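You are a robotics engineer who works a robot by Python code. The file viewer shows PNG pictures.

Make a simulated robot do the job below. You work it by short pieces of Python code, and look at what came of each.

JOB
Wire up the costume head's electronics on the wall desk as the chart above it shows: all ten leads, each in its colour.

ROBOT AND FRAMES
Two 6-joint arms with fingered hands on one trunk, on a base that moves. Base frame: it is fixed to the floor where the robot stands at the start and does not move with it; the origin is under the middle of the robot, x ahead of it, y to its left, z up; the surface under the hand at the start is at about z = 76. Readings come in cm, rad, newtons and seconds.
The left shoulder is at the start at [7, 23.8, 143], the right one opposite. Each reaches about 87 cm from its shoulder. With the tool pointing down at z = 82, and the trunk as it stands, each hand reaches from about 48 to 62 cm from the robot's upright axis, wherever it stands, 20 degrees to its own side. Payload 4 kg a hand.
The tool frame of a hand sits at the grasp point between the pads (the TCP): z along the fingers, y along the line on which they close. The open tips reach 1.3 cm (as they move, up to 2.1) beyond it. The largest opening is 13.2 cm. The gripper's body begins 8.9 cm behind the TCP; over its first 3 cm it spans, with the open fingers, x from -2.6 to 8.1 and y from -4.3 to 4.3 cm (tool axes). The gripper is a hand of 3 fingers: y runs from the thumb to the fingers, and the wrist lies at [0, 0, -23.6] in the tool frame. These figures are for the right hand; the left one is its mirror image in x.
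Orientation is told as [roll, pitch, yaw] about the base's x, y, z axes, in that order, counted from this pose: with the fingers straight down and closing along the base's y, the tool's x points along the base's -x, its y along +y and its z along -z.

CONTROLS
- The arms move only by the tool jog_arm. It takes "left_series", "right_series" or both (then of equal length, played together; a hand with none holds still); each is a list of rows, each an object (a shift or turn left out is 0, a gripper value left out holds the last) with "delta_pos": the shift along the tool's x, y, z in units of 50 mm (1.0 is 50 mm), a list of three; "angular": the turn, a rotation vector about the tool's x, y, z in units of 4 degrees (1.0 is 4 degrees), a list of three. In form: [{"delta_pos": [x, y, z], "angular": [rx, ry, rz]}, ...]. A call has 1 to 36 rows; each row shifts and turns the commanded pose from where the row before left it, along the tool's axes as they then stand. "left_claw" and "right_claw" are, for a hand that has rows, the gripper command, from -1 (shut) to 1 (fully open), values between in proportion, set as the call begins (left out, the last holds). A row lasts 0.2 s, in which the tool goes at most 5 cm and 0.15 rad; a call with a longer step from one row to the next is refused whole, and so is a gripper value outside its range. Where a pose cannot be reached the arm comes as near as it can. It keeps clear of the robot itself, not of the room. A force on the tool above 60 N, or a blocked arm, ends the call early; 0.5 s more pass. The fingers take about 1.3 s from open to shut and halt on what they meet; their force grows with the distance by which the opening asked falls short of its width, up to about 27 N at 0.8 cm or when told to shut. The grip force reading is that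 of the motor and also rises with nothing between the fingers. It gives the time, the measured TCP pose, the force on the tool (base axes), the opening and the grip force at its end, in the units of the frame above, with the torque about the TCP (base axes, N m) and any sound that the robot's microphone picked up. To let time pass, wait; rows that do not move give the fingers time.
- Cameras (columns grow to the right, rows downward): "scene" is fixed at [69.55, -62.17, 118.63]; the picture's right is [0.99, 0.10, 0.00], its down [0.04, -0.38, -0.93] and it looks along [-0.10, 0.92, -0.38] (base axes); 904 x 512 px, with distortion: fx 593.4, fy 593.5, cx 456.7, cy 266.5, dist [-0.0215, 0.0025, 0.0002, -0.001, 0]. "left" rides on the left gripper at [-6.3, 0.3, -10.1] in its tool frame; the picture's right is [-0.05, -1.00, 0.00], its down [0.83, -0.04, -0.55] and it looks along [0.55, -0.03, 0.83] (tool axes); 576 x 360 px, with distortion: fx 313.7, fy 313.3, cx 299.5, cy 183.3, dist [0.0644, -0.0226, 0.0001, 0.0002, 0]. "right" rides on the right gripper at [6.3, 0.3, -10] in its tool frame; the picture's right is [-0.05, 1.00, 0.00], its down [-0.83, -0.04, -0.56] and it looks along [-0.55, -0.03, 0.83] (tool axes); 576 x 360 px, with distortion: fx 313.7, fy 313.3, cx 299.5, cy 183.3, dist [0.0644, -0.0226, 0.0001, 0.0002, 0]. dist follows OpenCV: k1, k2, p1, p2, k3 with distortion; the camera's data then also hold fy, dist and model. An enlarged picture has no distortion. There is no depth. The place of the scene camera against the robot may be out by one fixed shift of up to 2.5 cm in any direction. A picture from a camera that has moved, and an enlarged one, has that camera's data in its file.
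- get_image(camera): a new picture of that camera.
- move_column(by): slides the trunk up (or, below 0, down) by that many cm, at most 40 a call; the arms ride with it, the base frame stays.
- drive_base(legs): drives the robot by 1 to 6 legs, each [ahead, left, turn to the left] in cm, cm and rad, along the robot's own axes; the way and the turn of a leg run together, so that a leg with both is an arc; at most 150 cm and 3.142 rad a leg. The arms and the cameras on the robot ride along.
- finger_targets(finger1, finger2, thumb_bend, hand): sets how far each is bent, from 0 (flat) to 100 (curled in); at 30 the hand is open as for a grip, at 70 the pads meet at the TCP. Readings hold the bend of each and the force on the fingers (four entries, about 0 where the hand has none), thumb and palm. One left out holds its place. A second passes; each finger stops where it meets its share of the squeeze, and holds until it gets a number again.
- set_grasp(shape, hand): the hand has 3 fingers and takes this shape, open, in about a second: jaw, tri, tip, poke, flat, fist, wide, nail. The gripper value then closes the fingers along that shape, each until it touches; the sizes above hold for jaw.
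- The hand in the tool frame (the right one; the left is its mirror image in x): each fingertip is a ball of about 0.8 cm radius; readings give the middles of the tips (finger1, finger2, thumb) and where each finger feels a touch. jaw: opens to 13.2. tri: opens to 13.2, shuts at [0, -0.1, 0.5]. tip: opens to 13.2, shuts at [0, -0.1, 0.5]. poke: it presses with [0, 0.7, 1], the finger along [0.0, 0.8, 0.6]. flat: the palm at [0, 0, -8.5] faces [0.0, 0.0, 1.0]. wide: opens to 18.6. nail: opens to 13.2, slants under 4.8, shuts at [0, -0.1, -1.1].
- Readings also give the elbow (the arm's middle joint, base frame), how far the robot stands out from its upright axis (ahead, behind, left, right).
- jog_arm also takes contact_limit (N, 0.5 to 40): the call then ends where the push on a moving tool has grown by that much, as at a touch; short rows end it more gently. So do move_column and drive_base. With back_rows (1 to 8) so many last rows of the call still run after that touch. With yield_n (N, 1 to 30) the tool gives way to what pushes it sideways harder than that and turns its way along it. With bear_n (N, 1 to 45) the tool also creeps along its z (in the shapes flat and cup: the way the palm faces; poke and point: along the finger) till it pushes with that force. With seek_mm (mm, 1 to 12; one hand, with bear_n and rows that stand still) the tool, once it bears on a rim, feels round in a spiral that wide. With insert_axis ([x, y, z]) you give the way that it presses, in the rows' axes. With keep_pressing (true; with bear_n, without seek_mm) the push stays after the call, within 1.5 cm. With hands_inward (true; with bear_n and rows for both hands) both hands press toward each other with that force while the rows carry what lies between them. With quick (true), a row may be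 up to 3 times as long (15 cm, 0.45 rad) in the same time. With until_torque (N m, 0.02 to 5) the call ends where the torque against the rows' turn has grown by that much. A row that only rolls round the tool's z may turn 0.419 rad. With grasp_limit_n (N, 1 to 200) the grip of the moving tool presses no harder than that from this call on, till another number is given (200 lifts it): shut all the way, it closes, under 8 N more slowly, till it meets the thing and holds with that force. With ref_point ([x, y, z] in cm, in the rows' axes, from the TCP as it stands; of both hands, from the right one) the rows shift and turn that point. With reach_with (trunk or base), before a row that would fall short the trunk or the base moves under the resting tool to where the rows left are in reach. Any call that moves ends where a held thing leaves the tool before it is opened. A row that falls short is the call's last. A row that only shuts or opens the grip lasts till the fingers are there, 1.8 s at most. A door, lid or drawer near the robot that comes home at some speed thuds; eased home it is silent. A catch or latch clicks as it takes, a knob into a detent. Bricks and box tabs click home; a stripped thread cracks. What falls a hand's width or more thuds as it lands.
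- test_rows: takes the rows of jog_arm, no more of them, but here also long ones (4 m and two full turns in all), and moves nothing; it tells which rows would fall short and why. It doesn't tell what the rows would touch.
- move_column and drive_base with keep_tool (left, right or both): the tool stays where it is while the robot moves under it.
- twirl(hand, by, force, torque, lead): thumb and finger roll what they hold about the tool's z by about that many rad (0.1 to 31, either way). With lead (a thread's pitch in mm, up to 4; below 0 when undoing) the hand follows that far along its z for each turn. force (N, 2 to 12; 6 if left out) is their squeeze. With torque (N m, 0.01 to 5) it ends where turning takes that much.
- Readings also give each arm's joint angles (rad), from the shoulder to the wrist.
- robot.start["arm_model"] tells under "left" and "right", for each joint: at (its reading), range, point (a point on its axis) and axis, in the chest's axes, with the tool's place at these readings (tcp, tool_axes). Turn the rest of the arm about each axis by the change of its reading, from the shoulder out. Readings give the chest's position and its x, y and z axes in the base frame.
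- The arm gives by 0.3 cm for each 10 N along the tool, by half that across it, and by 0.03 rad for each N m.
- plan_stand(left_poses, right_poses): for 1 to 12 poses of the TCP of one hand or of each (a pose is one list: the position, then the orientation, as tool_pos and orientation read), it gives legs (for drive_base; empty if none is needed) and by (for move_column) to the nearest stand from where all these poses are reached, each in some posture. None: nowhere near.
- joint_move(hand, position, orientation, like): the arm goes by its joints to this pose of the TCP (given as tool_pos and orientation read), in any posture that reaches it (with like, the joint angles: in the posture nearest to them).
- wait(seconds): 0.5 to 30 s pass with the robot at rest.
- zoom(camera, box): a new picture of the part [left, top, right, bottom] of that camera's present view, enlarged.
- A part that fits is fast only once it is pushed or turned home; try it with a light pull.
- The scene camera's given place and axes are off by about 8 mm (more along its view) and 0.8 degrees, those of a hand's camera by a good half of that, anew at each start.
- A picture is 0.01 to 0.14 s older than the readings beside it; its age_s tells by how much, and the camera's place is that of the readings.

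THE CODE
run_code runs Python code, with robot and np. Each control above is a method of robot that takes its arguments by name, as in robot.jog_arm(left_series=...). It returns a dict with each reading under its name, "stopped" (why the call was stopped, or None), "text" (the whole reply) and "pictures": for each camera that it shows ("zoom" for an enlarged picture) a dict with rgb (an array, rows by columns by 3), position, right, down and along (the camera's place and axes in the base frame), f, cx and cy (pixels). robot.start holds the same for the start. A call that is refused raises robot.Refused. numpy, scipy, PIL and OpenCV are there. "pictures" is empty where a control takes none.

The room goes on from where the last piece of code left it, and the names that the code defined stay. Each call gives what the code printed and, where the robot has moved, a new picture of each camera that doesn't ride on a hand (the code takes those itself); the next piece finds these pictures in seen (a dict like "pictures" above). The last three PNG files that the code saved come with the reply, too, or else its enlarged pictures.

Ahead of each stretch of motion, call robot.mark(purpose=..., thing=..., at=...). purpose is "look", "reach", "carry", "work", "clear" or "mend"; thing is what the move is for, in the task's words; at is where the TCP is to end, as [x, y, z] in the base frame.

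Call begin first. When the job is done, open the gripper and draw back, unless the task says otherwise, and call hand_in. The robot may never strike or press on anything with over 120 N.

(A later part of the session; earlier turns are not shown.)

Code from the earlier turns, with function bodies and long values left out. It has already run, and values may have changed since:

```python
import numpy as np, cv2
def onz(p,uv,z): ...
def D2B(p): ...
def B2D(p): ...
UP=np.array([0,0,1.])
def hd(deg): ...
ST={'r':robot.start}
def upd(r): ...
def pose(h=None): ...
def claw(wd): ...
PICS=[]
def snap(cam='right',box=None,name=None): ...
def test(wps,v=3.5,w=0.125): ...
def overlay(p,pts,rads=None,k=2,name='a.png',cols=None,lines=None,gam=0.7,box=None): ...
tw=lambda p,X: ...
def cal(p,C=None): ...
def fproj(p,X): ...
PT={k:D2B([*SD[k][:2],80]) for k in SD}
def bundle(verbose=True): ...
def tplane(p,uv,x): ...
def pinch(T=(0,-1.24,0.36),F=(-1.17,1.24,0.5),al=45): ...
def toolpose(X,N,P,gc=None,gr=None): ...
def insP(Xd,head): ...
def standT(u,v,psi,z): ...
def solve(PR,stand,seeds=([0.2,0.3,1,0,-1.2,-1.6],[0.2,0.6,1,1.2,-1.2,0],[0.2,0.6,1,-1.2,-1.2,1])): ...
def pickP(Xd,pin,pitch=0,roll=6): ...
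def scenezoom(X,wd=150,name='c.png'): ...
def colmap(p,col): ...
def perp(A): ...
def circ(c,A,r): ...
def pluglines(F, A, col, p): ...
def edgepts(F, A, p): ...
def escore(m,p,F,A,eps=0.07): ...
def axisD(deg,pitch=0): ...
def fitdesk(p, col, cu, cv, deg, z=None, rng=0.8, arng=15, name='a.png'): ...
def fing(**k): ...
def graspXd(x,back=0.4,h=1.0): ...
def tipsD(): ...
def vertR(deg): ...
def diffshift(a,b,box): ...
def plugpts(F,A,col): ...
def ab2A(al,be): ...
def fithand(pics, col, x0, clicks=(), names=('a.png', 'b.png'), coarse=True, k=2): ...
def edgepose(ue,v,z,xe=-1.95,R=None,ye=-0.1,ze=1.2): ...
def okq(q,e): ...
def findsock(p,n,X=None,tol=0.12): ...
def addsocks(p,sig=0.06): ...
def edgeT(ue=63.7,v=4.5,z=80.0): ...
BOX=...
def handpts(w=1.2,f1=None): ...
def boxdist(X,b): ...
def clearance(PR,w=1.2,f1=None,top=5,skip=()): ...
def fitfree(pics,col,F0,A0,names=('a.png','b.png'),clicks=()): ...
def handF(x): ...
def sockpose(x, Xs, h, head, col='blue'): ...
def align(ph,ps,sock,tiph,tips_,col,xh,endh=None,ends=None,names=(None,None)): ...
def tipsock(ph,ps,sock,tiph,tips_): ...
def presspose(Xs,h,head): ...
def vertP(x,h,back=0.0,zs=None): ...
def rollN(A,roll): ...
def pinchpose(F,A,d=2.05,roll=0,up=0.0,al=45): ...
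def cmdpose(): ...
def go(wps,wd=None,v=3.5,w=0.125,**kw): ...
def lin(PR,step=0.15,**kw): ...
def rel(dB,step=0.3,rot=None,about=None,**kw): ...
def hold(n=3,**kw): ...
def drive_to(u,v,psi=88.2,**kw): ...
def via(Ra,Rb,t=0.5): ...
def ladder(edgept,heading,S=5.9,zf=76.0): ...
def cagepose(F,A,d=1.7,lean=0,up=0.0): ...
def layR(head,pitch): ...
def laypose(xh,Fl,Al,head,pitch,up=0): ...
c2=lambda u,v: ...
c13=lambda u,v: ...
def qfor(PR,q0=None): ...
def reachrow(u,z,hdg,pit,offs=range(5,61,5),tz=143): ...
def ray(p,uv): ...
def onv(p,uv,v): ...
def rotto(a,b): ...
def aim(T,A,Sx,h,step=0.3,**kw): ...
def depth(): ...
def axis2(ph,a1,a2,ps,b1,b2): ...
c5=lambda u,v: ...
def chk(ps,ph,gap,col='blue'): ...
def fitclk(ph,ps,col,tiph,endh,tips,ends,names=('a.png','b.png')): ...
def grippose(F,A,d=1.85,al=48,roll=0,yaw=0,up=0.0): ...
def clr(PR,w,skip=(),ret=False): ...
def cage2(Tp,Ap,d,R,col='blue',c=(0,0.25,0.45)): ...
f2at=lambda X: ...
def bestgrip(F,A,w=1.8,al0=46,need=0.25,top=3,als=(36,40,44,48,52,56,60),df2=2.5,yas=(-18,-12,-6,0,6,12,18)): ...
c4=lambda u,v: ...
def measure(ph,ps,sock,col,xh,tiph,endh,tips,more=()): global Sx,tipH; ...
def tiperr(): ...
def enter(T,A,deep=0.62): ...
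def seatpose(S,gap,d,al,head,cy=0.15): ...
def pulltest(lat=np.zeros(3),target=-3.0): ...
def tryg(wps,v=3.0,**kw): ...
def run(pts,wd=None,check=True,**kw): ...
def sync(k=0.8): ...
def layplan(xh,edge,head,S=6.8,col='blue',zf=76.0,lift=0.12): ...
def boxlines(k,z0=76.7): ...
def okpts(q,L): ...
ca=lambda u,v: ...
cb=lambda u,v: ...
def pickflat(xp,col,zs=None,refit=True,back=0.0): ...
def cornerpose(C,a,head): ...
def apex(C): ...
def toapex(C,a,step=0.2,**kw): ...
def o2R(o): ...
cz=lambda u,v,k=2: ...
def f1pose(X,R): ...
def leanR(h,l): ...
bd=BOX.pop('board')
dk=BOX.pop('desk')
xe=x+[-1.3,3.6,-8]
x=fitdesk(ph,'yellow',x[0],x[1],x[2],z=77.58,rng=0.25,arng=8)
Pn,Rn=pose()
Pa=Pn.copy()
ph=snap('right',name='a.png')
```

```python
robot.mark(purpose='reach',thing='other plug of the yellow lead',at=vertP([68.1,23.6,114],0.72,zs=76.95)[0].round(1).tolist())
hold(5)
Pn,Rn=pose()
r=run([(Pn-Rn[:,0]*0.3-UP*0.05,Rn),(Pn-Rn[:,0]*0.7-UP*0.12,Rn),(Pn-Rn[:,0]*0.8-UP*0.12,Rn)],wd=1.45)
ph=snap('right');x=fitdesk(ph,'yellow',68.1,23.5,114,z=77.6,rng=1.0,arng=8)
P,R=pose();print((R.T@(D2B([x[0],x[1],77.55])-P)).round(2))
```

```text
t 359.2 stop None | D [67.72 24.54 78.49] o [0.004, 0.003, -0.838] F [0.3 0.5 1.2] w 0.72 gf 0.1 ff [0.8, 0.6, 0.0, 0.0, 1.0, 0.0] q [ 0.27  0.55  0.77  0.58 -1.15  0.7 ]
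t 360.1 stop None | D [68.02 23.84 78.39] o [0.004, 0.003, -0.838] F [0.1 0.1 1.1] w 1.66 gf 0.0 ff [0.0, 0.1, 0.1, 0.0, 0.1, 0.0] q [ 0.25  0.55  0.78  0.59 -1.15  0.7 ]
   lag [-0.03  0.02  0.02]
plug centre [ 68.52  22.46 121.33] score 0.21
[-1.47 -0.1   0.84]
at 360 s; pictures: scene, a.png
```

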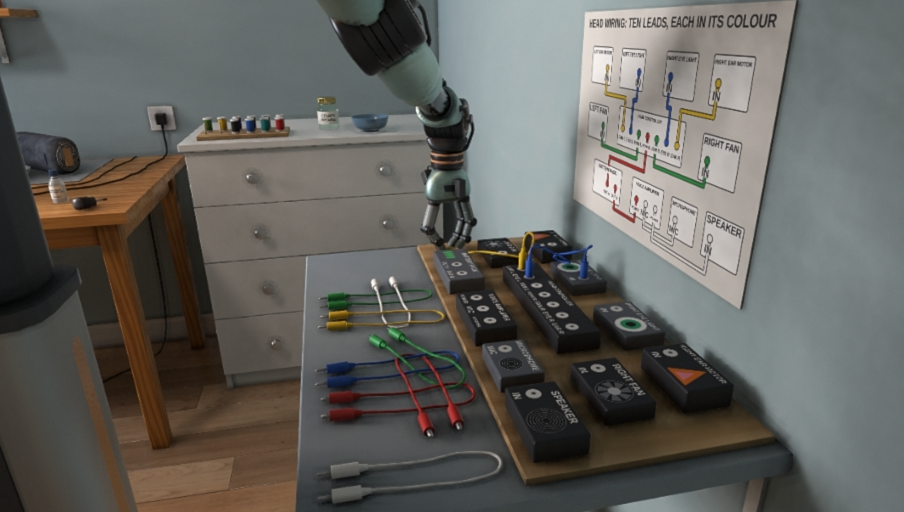

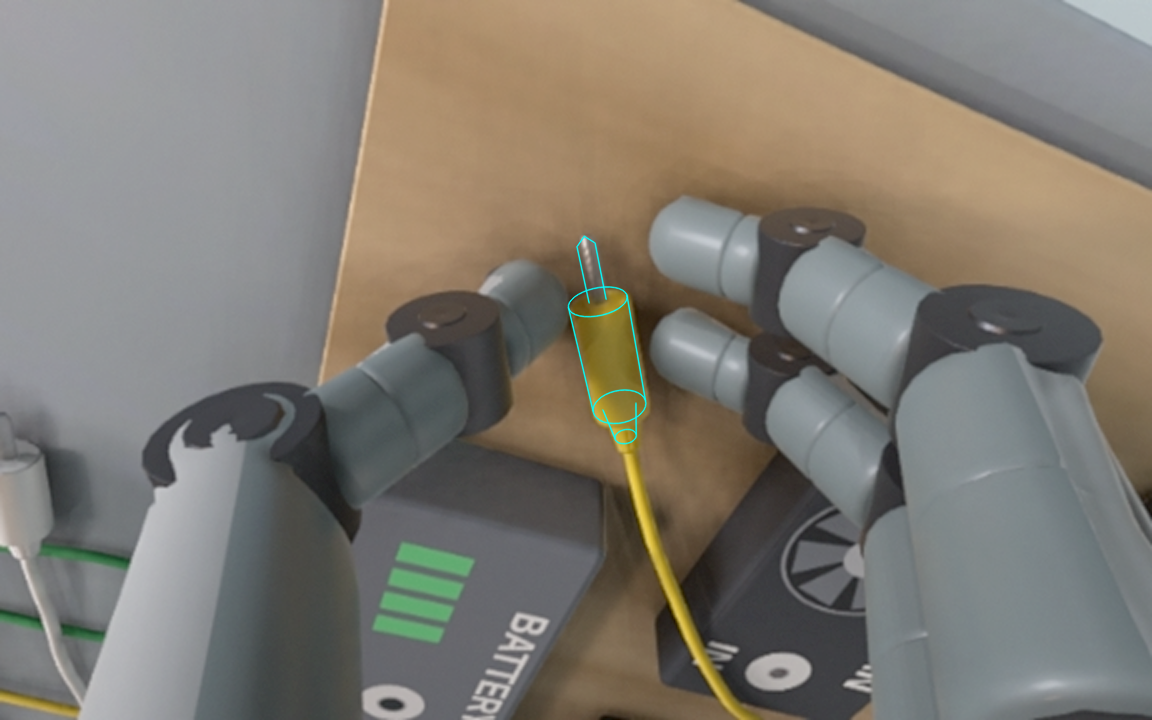

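```python
ph=snap('right');x=fitdesk(ph,'yellow',x[0],x[1],x[2],z=77.62,rng=0.5,arng=8)
bd=BOX.pop('board');dk=BOX.pop('desk')
c=clr(vertP(x,0.85,zs=76.95),1.5,ret=True);print(c)
BOX['board']=bd;BOX['desk']=dk
assert c[0]>-0.05
Pn,Rn=pose();P1,R1=vertP(x,1.0,zs=76.95,back=0.05)
r=run([(Pn+(P1-Pn)*t+UP*0.05,via(Rn,R1,t)) for t in (0.3,0.7,1.0)]+[(P1-UP*0.1,R1)],contact_limit=4)
ph=snap('right');x=fitdesk(ph,'yellow',x[0],x[1],x[2],z=77.62,rng=0.25,arng=0)
P,R=pose();c=(R.T@(D2B([x[0],x[1],77.55])-P));print(c.round(2))
if abs(c[0])<0.3 and abs(c[1])<0.3:
    hold(2,bear_n=3);hold(1,right_claw=-1,grasp_limit_n=5,bear_n=3)
    print(ST['r']['right_fingertips'],ST['r'].get('right_touch'))
    ph=snap('right',name='b.png')
```

```text
plug centre [ 68.52  22.47 121.24] score 0.21
(np.float64(0.3069513283165921), ('f2_0', 'lfan'))
t 361.2 stop None | D [68.58 22.47 78.43] o [0.001, -0.002, -0.714] F [-0.4 -1.6 -0.6] w 1.62 gf 0.0 ff [0.0, 0.1, 0.0, 0.0, 0.0, 0.0] q [ 0.2   0.58  0.83  0.62 -1.15  0.58]
   lag [0.01 0.02 0.11]
plug centre [ 68.74  22.37 121.02] score 0.20
[-0.16  0.09  0.88]
t 361.9 stop None | D [68.69 22.51 78.26] o [0.001, -0.001, -0.717] F [1.2 1.2 3.2] w 1.61 gf 0.1 ff [1.8, 0.1, 0.1, 0.0, 1.6, 0.1] q [ 0.21  0.57  0.82  0.62 -1.14  0.58]
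t 362.6 stop None | D [68.71 22.55 78.29] o [0.003, -0.001, -0.717] F [ 0.8 -0.4  4.1] w 1.03 gf 4.7 ff [3.1, 0.2, 0.1, 0.0, 2.6, 0.0] q [ 0.21  0.57  0.82  0.62 -1.14  0.58]
[[1.22, 1.25, 0.43], [-1.28, 1.43, 0.54], [0.02, -1.37, 0.47]] [[1.08, 0.89, 1.26], None, [-0.06, -1.25, 1.11]]
at 363 s; pictures: scene, a.png, b.png
```

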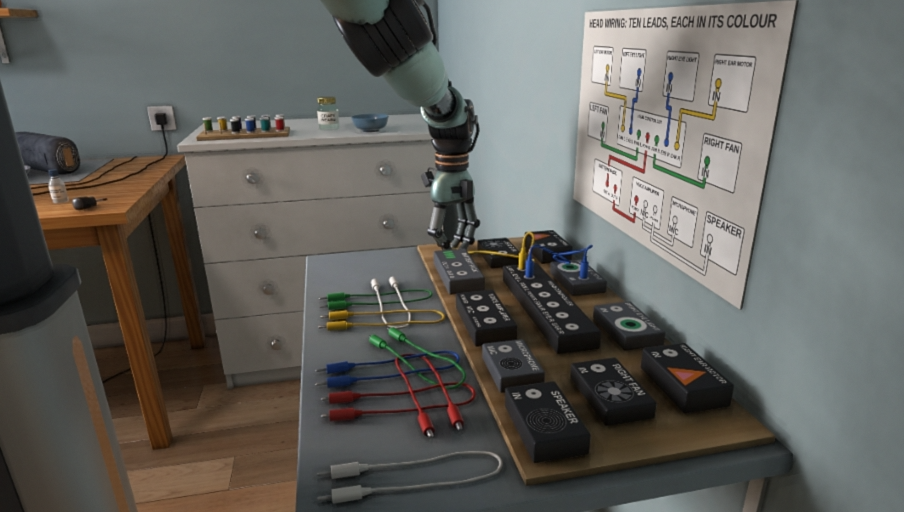

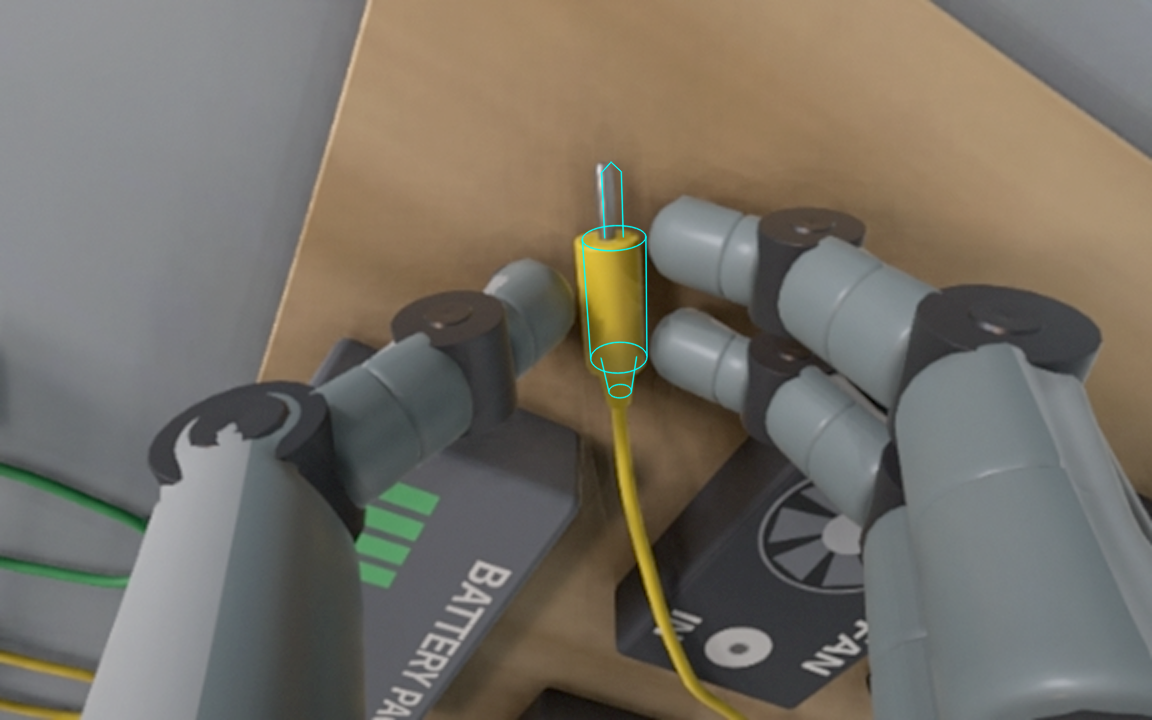

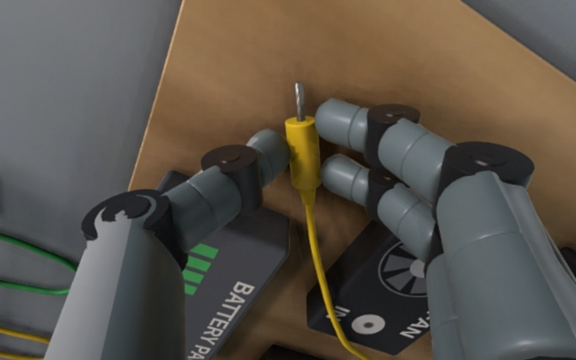

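```python
Pn,Rn=pose()
r=run([(Pn+UP*0.03,Rn),(Pn+UP*0.06,Rn),(Pn+UP*0.06,Rn)],wd=0,grasp_limit_n=5)
print(ST['r']['right_fingertips'],ST['r'].get('right_touch'))
if min(ST['r']['right_finger forces'][:2])>0.5:
    robot.mark(purpose='carry',thing='other plug of the yellow lead',at=cornerpose(D2B([73,22.5,79.15]),(-1.1,-0.2,2),162)[0].round(1).tolist())
    r=rel(UP*2.6+D2B([0.3,-0.3,0]),step=0.6)
    print(ST['r']['right_fingertips'],ST['r'].get('right_touch'))
ph=snap('right');ps=scenezoom(pose()[0],120,'b.png')
xh=fithand([ph,ps],'yellow',np.array([-0.15,-0.07,0.8,84,0]))
```

```text
t 363.4 stop None | D [68.7  22.53 78.26] o [0.001, -0.001, -0.717] F [0.6 0.4 3.4] w 0.97 gf 5.1 ff [3.6, 2.0, 0.0, 0.0, 3.8, 0.0] q [ 0.21  0.57  0.82  0.62 -1.15  0.58]
   lag [-0.02 -0.02 -0.09]
[[1.22, 1.25, 0.43], [-1.22, 1.34, 0.47], [-0.06, -1.36, 0.41]] [[1.07, 0.88, 0.96], [-1.23, 0.65, 0.51], [-0.05, -0.61, 0.6]]
t 364.7 stop None | D [68.91 22.21 80.88] o [0.001, -0.003, -0.717] F [ 0.1 -0.   0. ] w 0.96 gf 4.9 ff [1.8, 2.0, 0.0, 0.0, 3.6, 0.0] q [ 0.13  0.62  0.97  0.66 -1.22  0.64]
   lag [-0.1  -0.04 -0.07]
[[1.22, 1.25, 0.43], [-1.22, 1.34, 0.47], [-0.06, -1.36, 0.41]] [[1.04, 0.63, 0.62], [-1.12, 0.5, 0.49], [0.01, -0.57, 0.67]]
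in hand [-2.400e-01 -7.000e-02  6.400e-01  8.395e+01 -2.820e+00] score [np.float64(0.33), np.float64(0.3)] click 0.0
   tip s 1.36 dist 1.44 [ 0.11  1.39 -0.35]
   tip s -1.06 dist 1.36 [ 0.07  1.36 -0.06]
   tip s 0.22 dist 1.30 [-0.04 -1.28 -0.25]
at 365 s; pictures: scene, a.png, b.png
```

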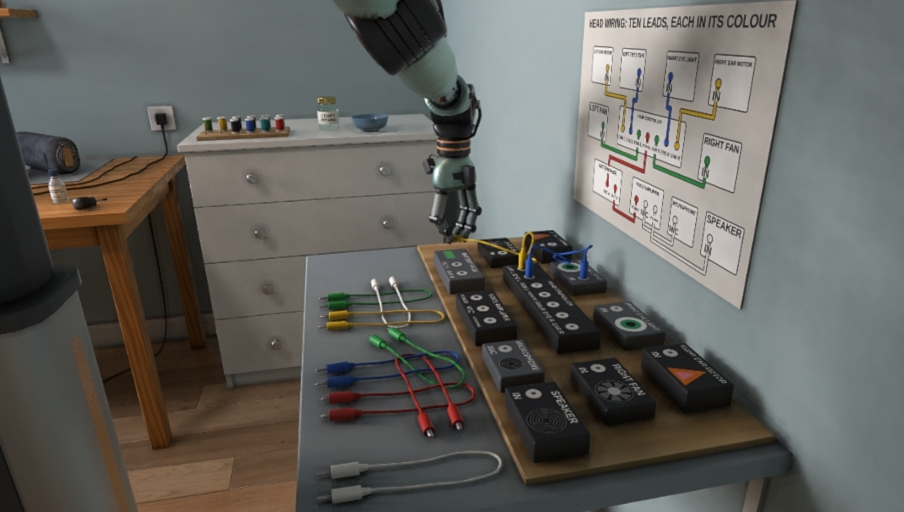

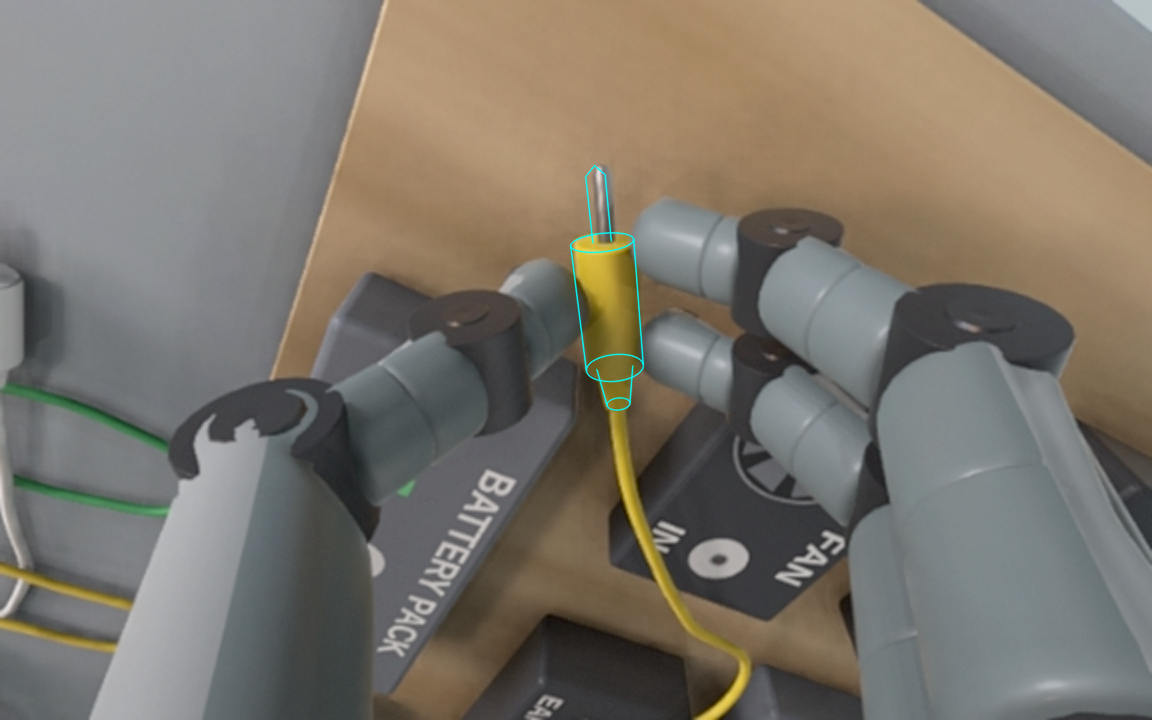

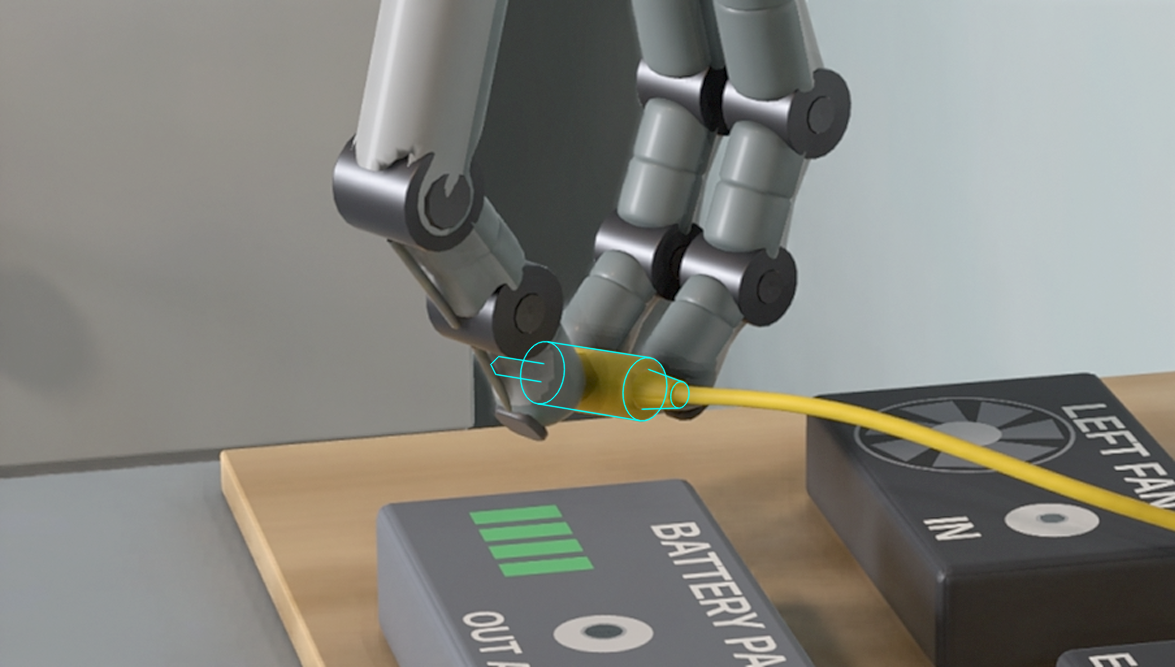

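```python
pp=[p for p in PICS[-22:] if p['cam']=='right']
q=cal(PICS[-1]);overlay(q,[],lines=boxlines('lfan'),name='b.png',k=1.3)
for p in PICS[-30:]: print(p['id'],p['cam'],B2D(p['tp']).round(1),p['rgb'].shape,round(p['f']))
```

```text
264 right [76.2  6.3 84.2] (358, 576, 3) 568
265 scene [76.2  6.3 84.2] (513, 904, 3) 5358
266 scene [76.2  6.3 84.2] (513, 904, 3) 2060
267 right [76.1  6.5 82.7] (360, 576, 3) 314
268 scene [76.1  6.5 82.7] (513, 904, 3) 5358
269 right [76.2  6.4 82.3] (360, 576, 3) 314
270 scene [76.2  6.4 82.3] (513, 904, 3) 5358
271 right [76.1  6.3 81.7] (360, 576, 3) 314
272 scene [76.1  6.3 81.7] (513, 904, 3) 5358
273 scene [76.1  6.2 81.4] (513, 904, 3) 7649
274 scene [76.1  6.2 81.8] (513, 904, 3) 7649
275 right [71.4 17.2 87.1] (360, 576, 3) 314
276 scene [71.4 17.2 87.1] (513, 904, 3) 3349
277 right [71.4 17.2 87.1] (358, 576, 3) 1145
278 scene [71.4 17.2 87.1] (513, 904, 3) 7659
279 right [69.8 20.6 80.7] (360, 576, 3) 314
280 scene [69.8 20.6 80.7] (513, 904, 3) 5962
281 right [69.6 20.5 79.8] (360, 576, 3) 314
282 scene [69.6 20.5 79.8] (513, 904, 3) 5956
283 right [68.5 21.4 79.5] (360, 576, 3) 314
284 scene [68.5 21.4 79.5] (513, 904, 3) 5956
285 right [69.2 21.1 79.8] (360, 576, 3) 314
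286 right [67.7 24.4 78.6] (360, 576, 3) 314
287 scene [67.7 24.4 78.6] (513, 904, 3) 4468
288 right [68.  23.8 78.4] (360, 576, 3) 314
289 right [68.  23.8 78.4] (360, 576, 3) 314
290 right [68.6 22.5 78.4] (360, 576, 3) 314
291 right [68.7 22.6 78.3] (360, 576, 3) 314
292 right [68.9 22.2 80.9] (360, 576, 3) 314
293 scene [68.9 22.2 80.9] (513, 904, 3) 4468
at 365 s; pictures: b.png
```

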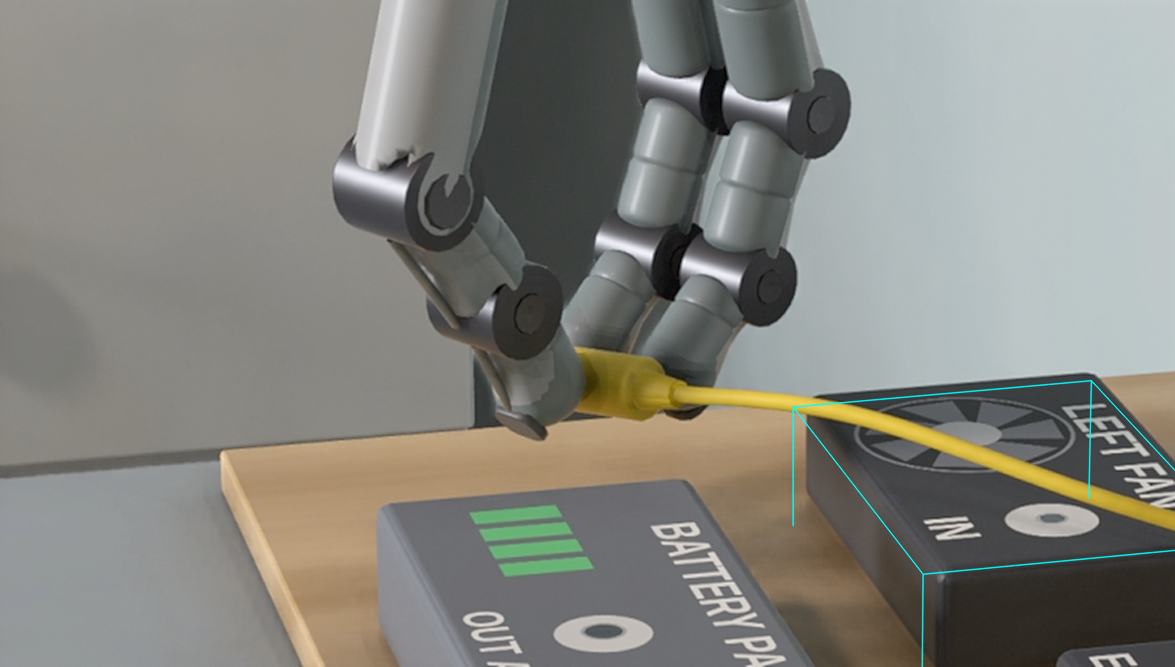

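```python
for pid,uv in ((277,c2(970,172)),(279,c2(853,147)),(281,c2(872,178)),(293,c13(806,396))):
    print(pid,B2D(onz(cal(PICS[pid]),uv,79.1)).round(2))
BOX['lfan']=(73.35,79.2,13.3,23.0,79.1)
overlay(cal(PICS[277]),[],lines=boxlines('lfan',76.95),name='a.png');overlay(cal(PICS[293]),[],lines=boxlines('lfan',76.95),name='b.png',k=1.3);overlay(cal(PICS[279]),[],lines=boxlines('lfan',76.95)+boxlines('bat',76.95),name='c.png');
```

```text
277 [[73.58 23.52 79.1 ]]
279 [[73.45 23.61 79.1 ]]
281 [[73.54 23.54 79.1 ]]
293 [[73.44 23.16 79.1 ]]
at 365 s; pictures: a.png, b.png, c.png
```

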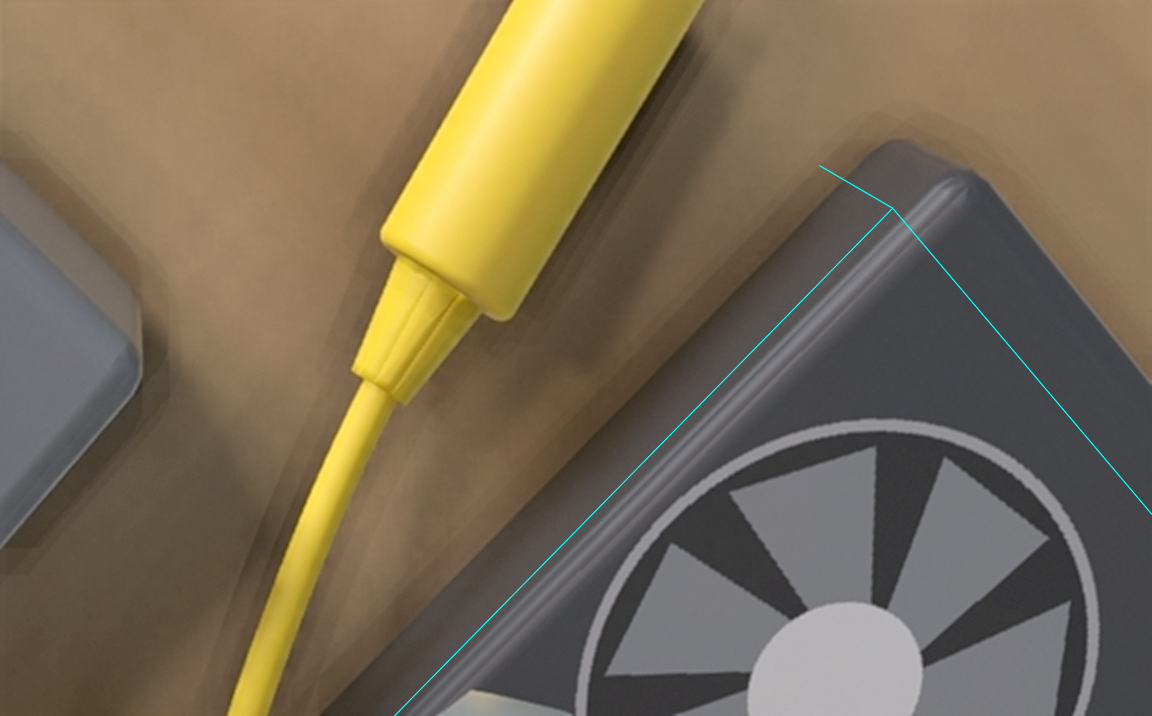

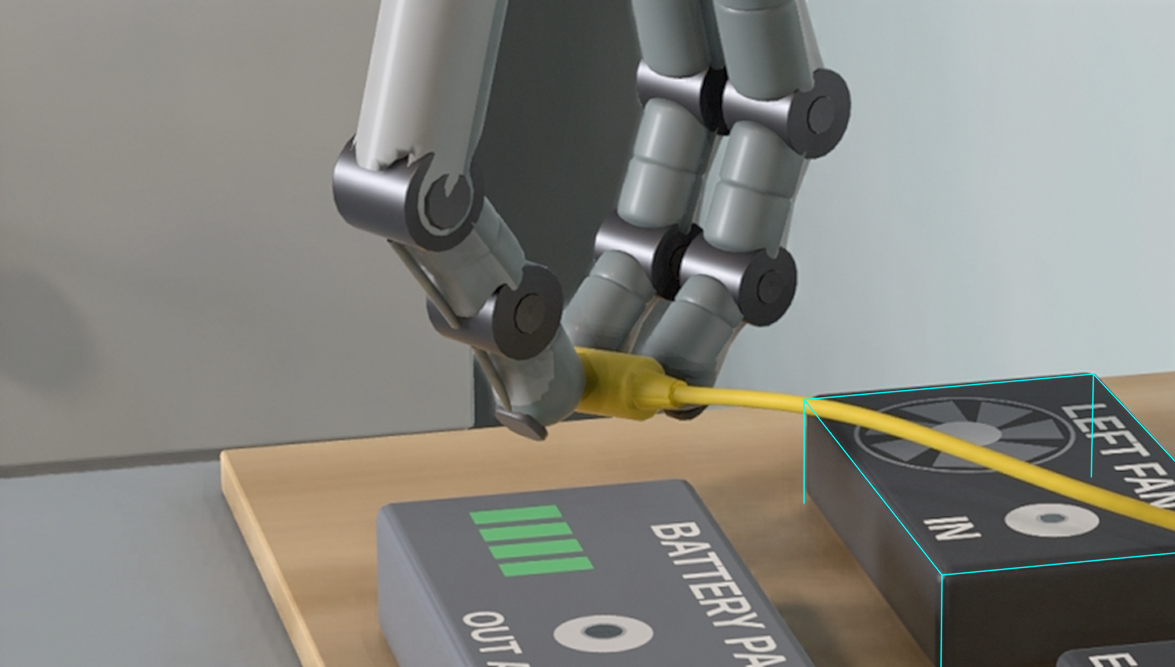

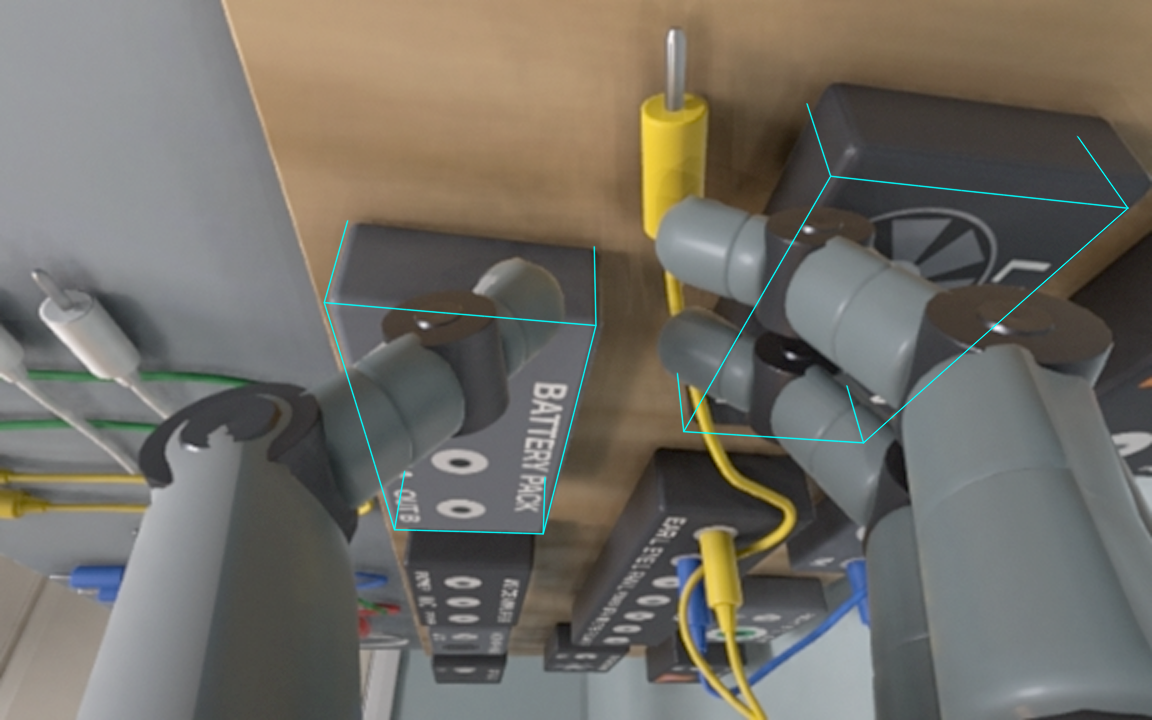

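```python
BOX['lfan']=(73.45,79.35,13.4,23.58,79.1)
Cf=D2B([73.5,23.58,79.1])
PRh=cornerpose(Cf,(-1.22,-0.2,1.6),160)
r=tryg([(PRh[0]+UP*0.6+D2B([-1.2,-0.3,0]),vertR(150)),PRh],v=1.6)
print(apex(Cf))
robot.mark(purpose='work',thing='other plug of the yellow lead: tilt it in the fingers on the fan corner',at=cornerpose(Cf,(-1.22,-0.2,0.5),160)[0].round(1).tolist())
off=cmdpose()[0]-pose()[0]
r=run([(cornerpose(Cf,(-1.22,-0.2,z),160)[0]+off,vertR(160)) for z in (1.3,1.1,0.95,0.8,0.65)],contact_limit=10)
print(apex(Cf),ST['r']['right_fingertips'],ST['r'].get('right_touch'))
ph=snap('right');ps=scenezoom(Cf,120,'b.png')
x2=fithand([ph,ps],'yellow',np.r_[xh[:2],0.65,65,xh[4]])
```

```text
sim n 7 err 0.00 marg [1.32 1.01 0.59 2.21 0.78 2.43] maxdq 0.15 min|q5| 1.15 qend [ 0.36  0.61  0.63  0.62 -1.15 -0.21]
min clr (np.float64(1.1738257148011861), ('f2nail', 'lfan'))
t 366.3 stop None | D [72.28 24.39 80.68] o [-0.002, 0.007, -0.038] F [-0.2 -0.  -0.2] w 0.96 gf 5.0 ff [1.7, 1.7, 0.0, 0.0, 3.4, 0.0] q [ 0.35  0.61  0.64  0.64 -1.15 -0.22]
   lag [-0.14  0.2  -0.02]
[-1.43 -0.33  1.57]
t 367.7 stop None | D [72.47 23.94 79.67] o [-0.002, -0.003, -0.028] F [-1.2 -0.4 -0.2] w 0.94 gf 4.8 ff [1.4, 1.5, 0.0, 0.1, 3.8, 0.0] q [ 0.38  0.6   0.58  0.62 -1.12 -0.24]
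   lag [-0.01 -0.16 -0.09]
[-1.08  0.01  0.57] [[1.22, 1.25, 0.43], [-1.18, 1.27, 0.51], [-0.01, -1.25, 0.32]] [[0.96, 0.58, 0.92], [-0.94, 0.54, 0.4], [-0.08, -0.58, 0.57]]
in hand [-1.600e-01  4.000e-02  4.700e-01  5.933e+01  2.400e-01] score [np.float64(0.29), np.float64(0.24)] click 0.0
   tip s 1.17 dist 1.41 [ 0.37  1.21 -0.63]
   tip s -0.85 dist 1.35 [-0.29  1.23  0.48]
   tip s 0.05 dist 1.31 [ 0.11 -1.29 -0.17]
at 368 s; pictures: scene, a.png, b.png
```

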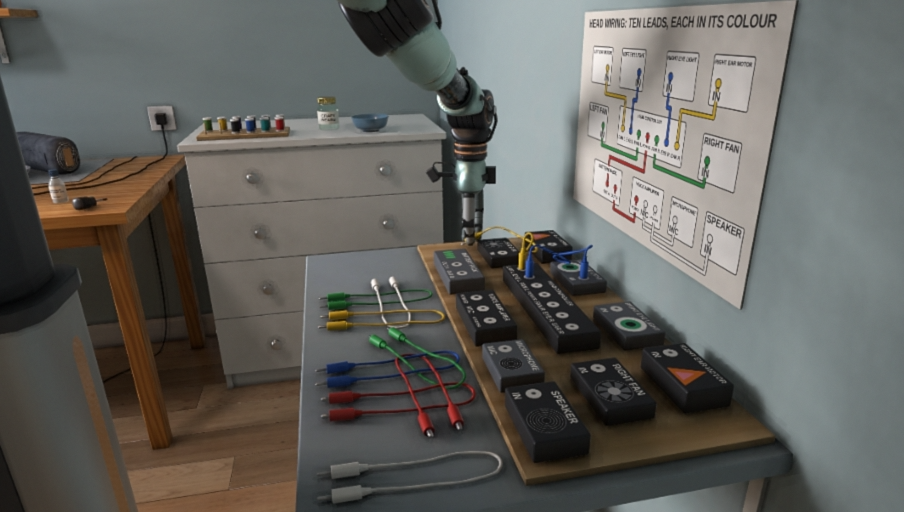

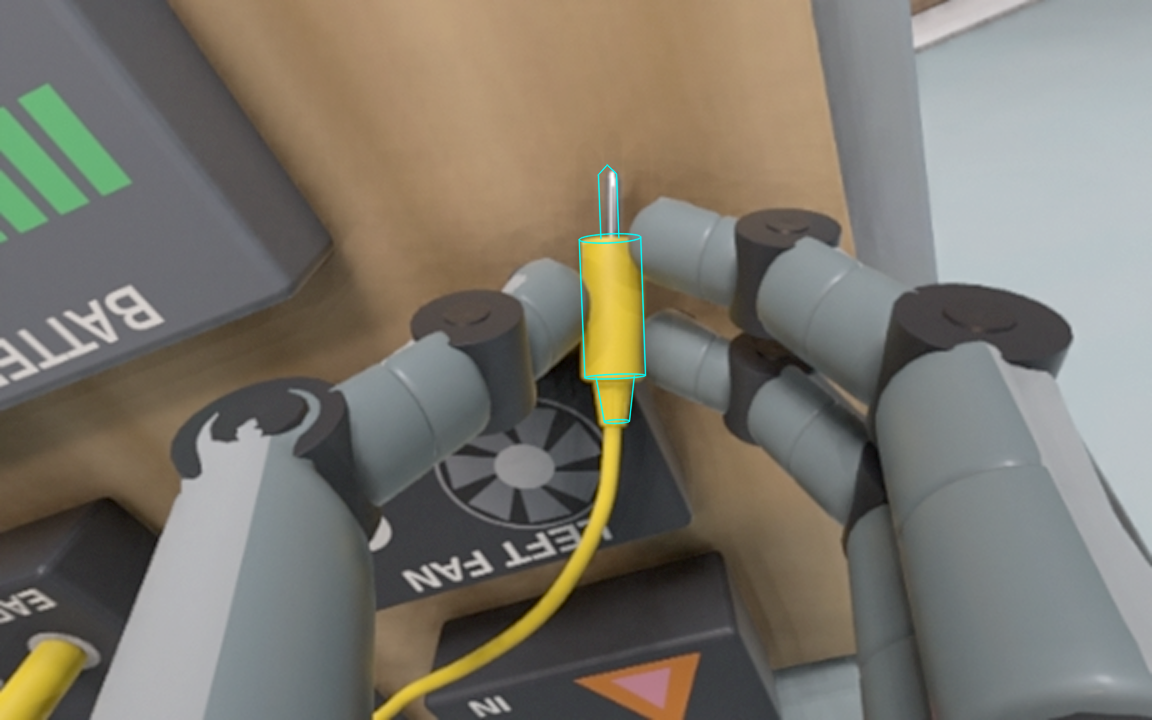

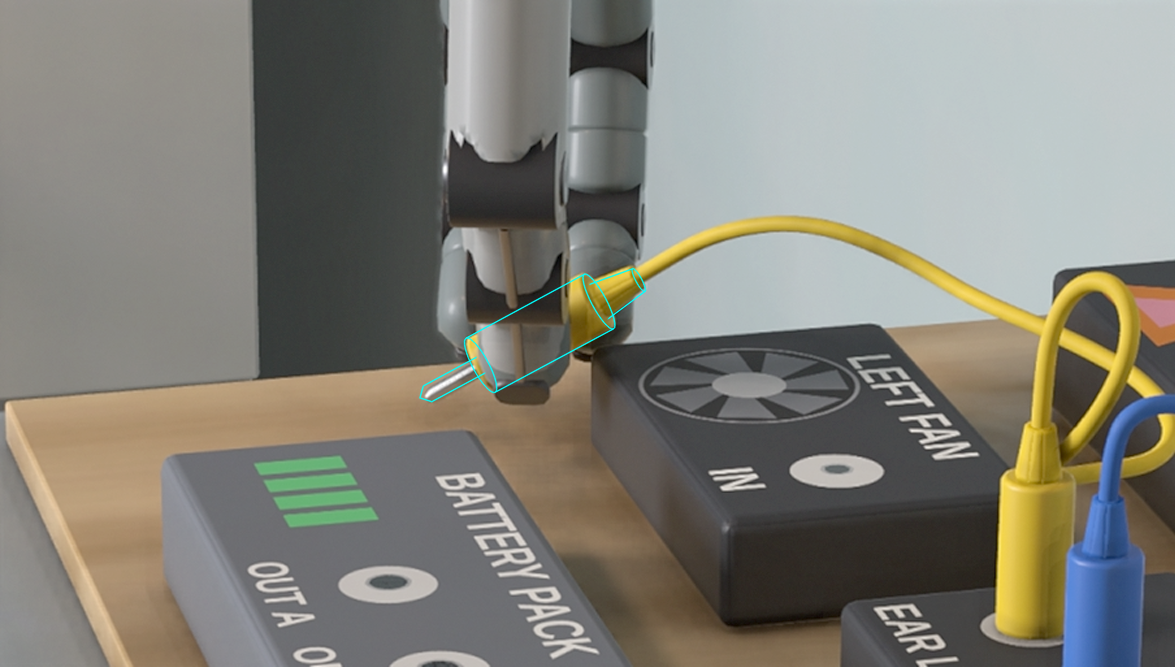

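```python
r=toapex(Cf,(-1.12,-0.2,0.25),step=0.15,contact_limit=8)
print(apex(Cf),ST['r']['right_fingertips'],ST['r'].get('right_touch'))
ph=snap('right');ps=scenezoom(Cf,120,'b.png')
x2=fithand([ph,ps],'yellow',np.r_[x2[:2],0.4,48,x2[4]])
```

```text
t 368.8 stop None | D [72.49 24.17 79.33] o [-0.002, -0.003, -0.028] F [-0.4  1.1  1. ] w 0.93 gf 4.7 ff [1.4, 2.0, 0.1, 0.0, 3.0, 0.1] q [ 0.41  0.59  0.52  0.61 -1.09 -0.27]
   lag [-0.03 -0.04 -0.06]
[-1.15 -0.22  0.23] [[1.12, 1.0, 0.41], [-1.28, 1.06, 0.52], [-0.01, -1.25, 0.32]] [[0.8, 0.62, 0.75], [-0.87, 0.64, 0.26], [-0.11, -0.53, 0.41]]
in hand [-0.18  0.15  0.42 47.56  1.8 ] score [np.float64(0.3), np.float64(0.16)] click 0.0
   tip s 0.98 dist 1.21 [ 0.58  0.82 -0.67]
   tip s -0.71 dist 1.24 [-0.57  0.93  0.58]
   tip s 0.02 dist 1.41 [ 0.16 -1.4  -0.11]
at 369 s; pictures: scene, a.png, b.png
```

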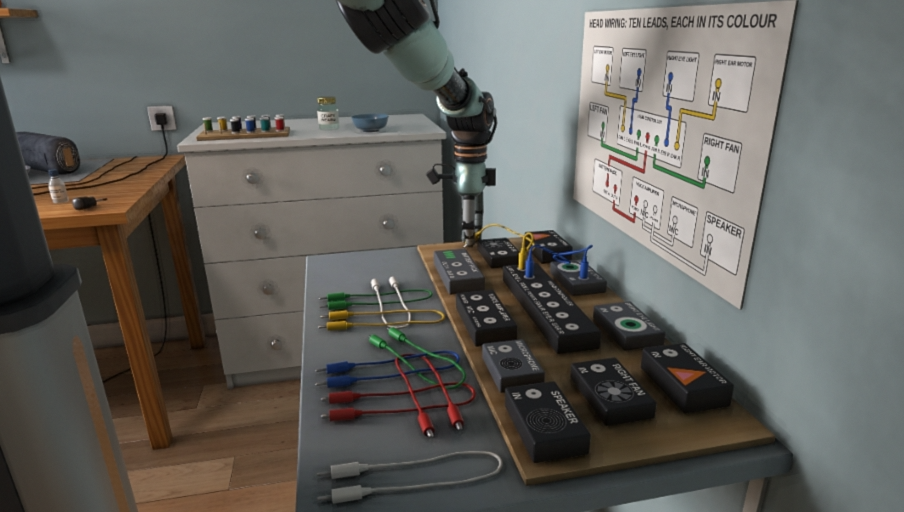

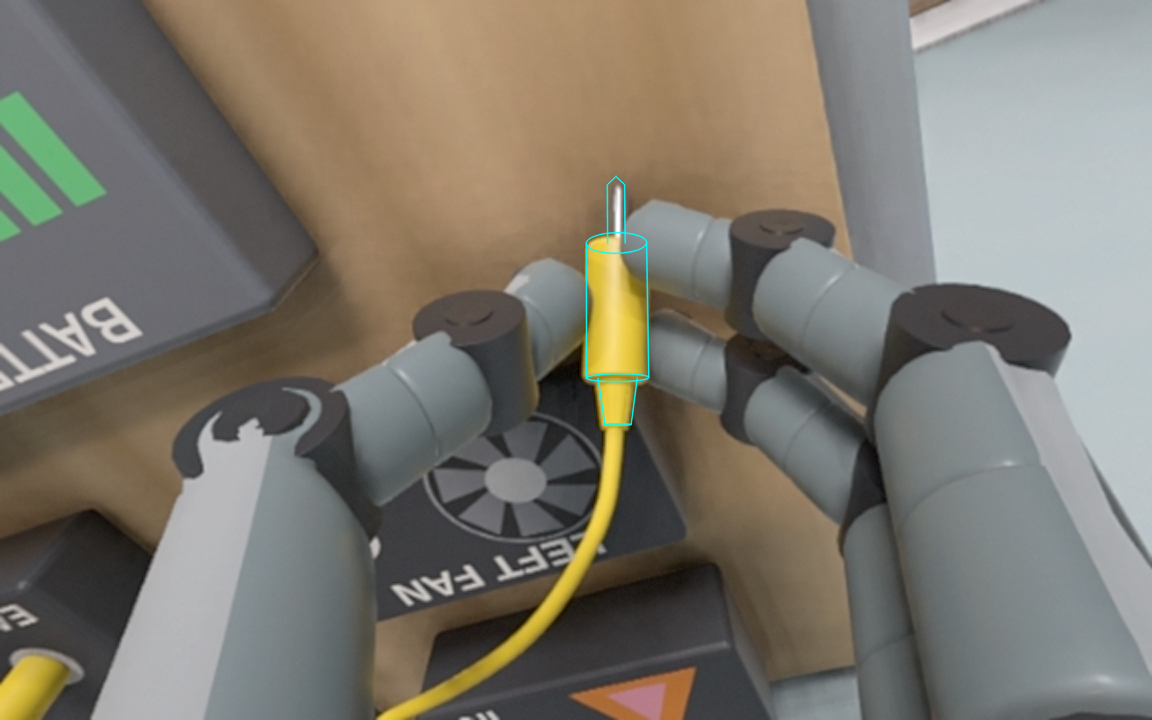

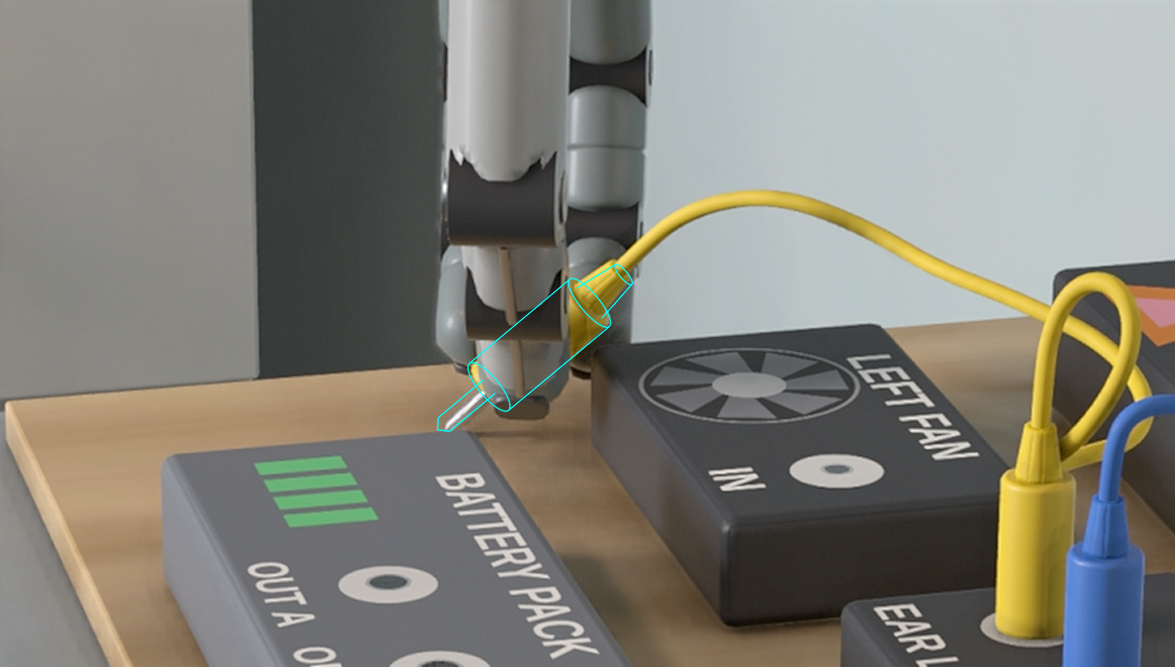

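```python
xh=x2.copy()
PRs=sockpose(xh,PT['lear'],2.3,-5,'yellow');print(B2D(PRs[0]),qfor(PRs))
robot.mark(purpose='carry',thing='other plug of the yellow lead to the left ear motor',at=PRs[0].round(1).tolist())
Pn,Rn=cmdpose()
wps=[(Pn+UP*2.5+hd(160)*0.2,Rn),(D2B([76.5,22,85.3]),via(Rn,PRs[1],0.45)),(PRs[0]+D2B([-1.5,1.2,1.5]),via(Rn,PRs[1],0.93)),PRs]
r=tryg(wps,v=2.2)
print(ST['r']['right_fingertips'],ST['r'].get('right_touch'))
ph=snap('right',box=[220,30,412,230],name='a.png');ps=scenezoom(PT['lear']+UP*2.5,100,'b.png')
```

```text
[84.94736648 15.22830152 83.70531108] (array([ 0.00521941,  0.59301116,  0.96759406, -0.27787658, -1.03261999,
        0.14819614]), np.float64(0.00030828886166791946), np.float64(0.9326840619221856))
sim n 11 err 0.01 marg [1.14 0.99 0.6  2.24 0.73 2.79] maxdq 0.17 min|q5| 1.03 qend [ 0.01  0.59  0.97 -0.28 -1.03  0.15]
min clr (np.float64(2.3774706702446595), ('f1_0', 'lear'))
t 371.4 stop None | D [85.03 15.38 83.7 ] o [-0.046, -0.828, 0.287] F [ 0.1 -0.3  0. ] w 0.94 gf 5.2 ff [0.6, 2.4, 0.0, 0.1, 3.0, 0.0] q [ 0.    0.6   0.97 -0.27 -1.03  0.15]
   lag [ 0.09  0.15 -0.01]
[[1.12, 1.0, 0.41], [-1.18, 1.13, 0.38], [-0.01, -1.25, 0.32]] [[0.69, 0.71, 1.06], [-0.89, 0.61, 0.39], [-0.18, -0.51, 0.38]]
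at 371 s; pictures: scene, a.png, b.png
```

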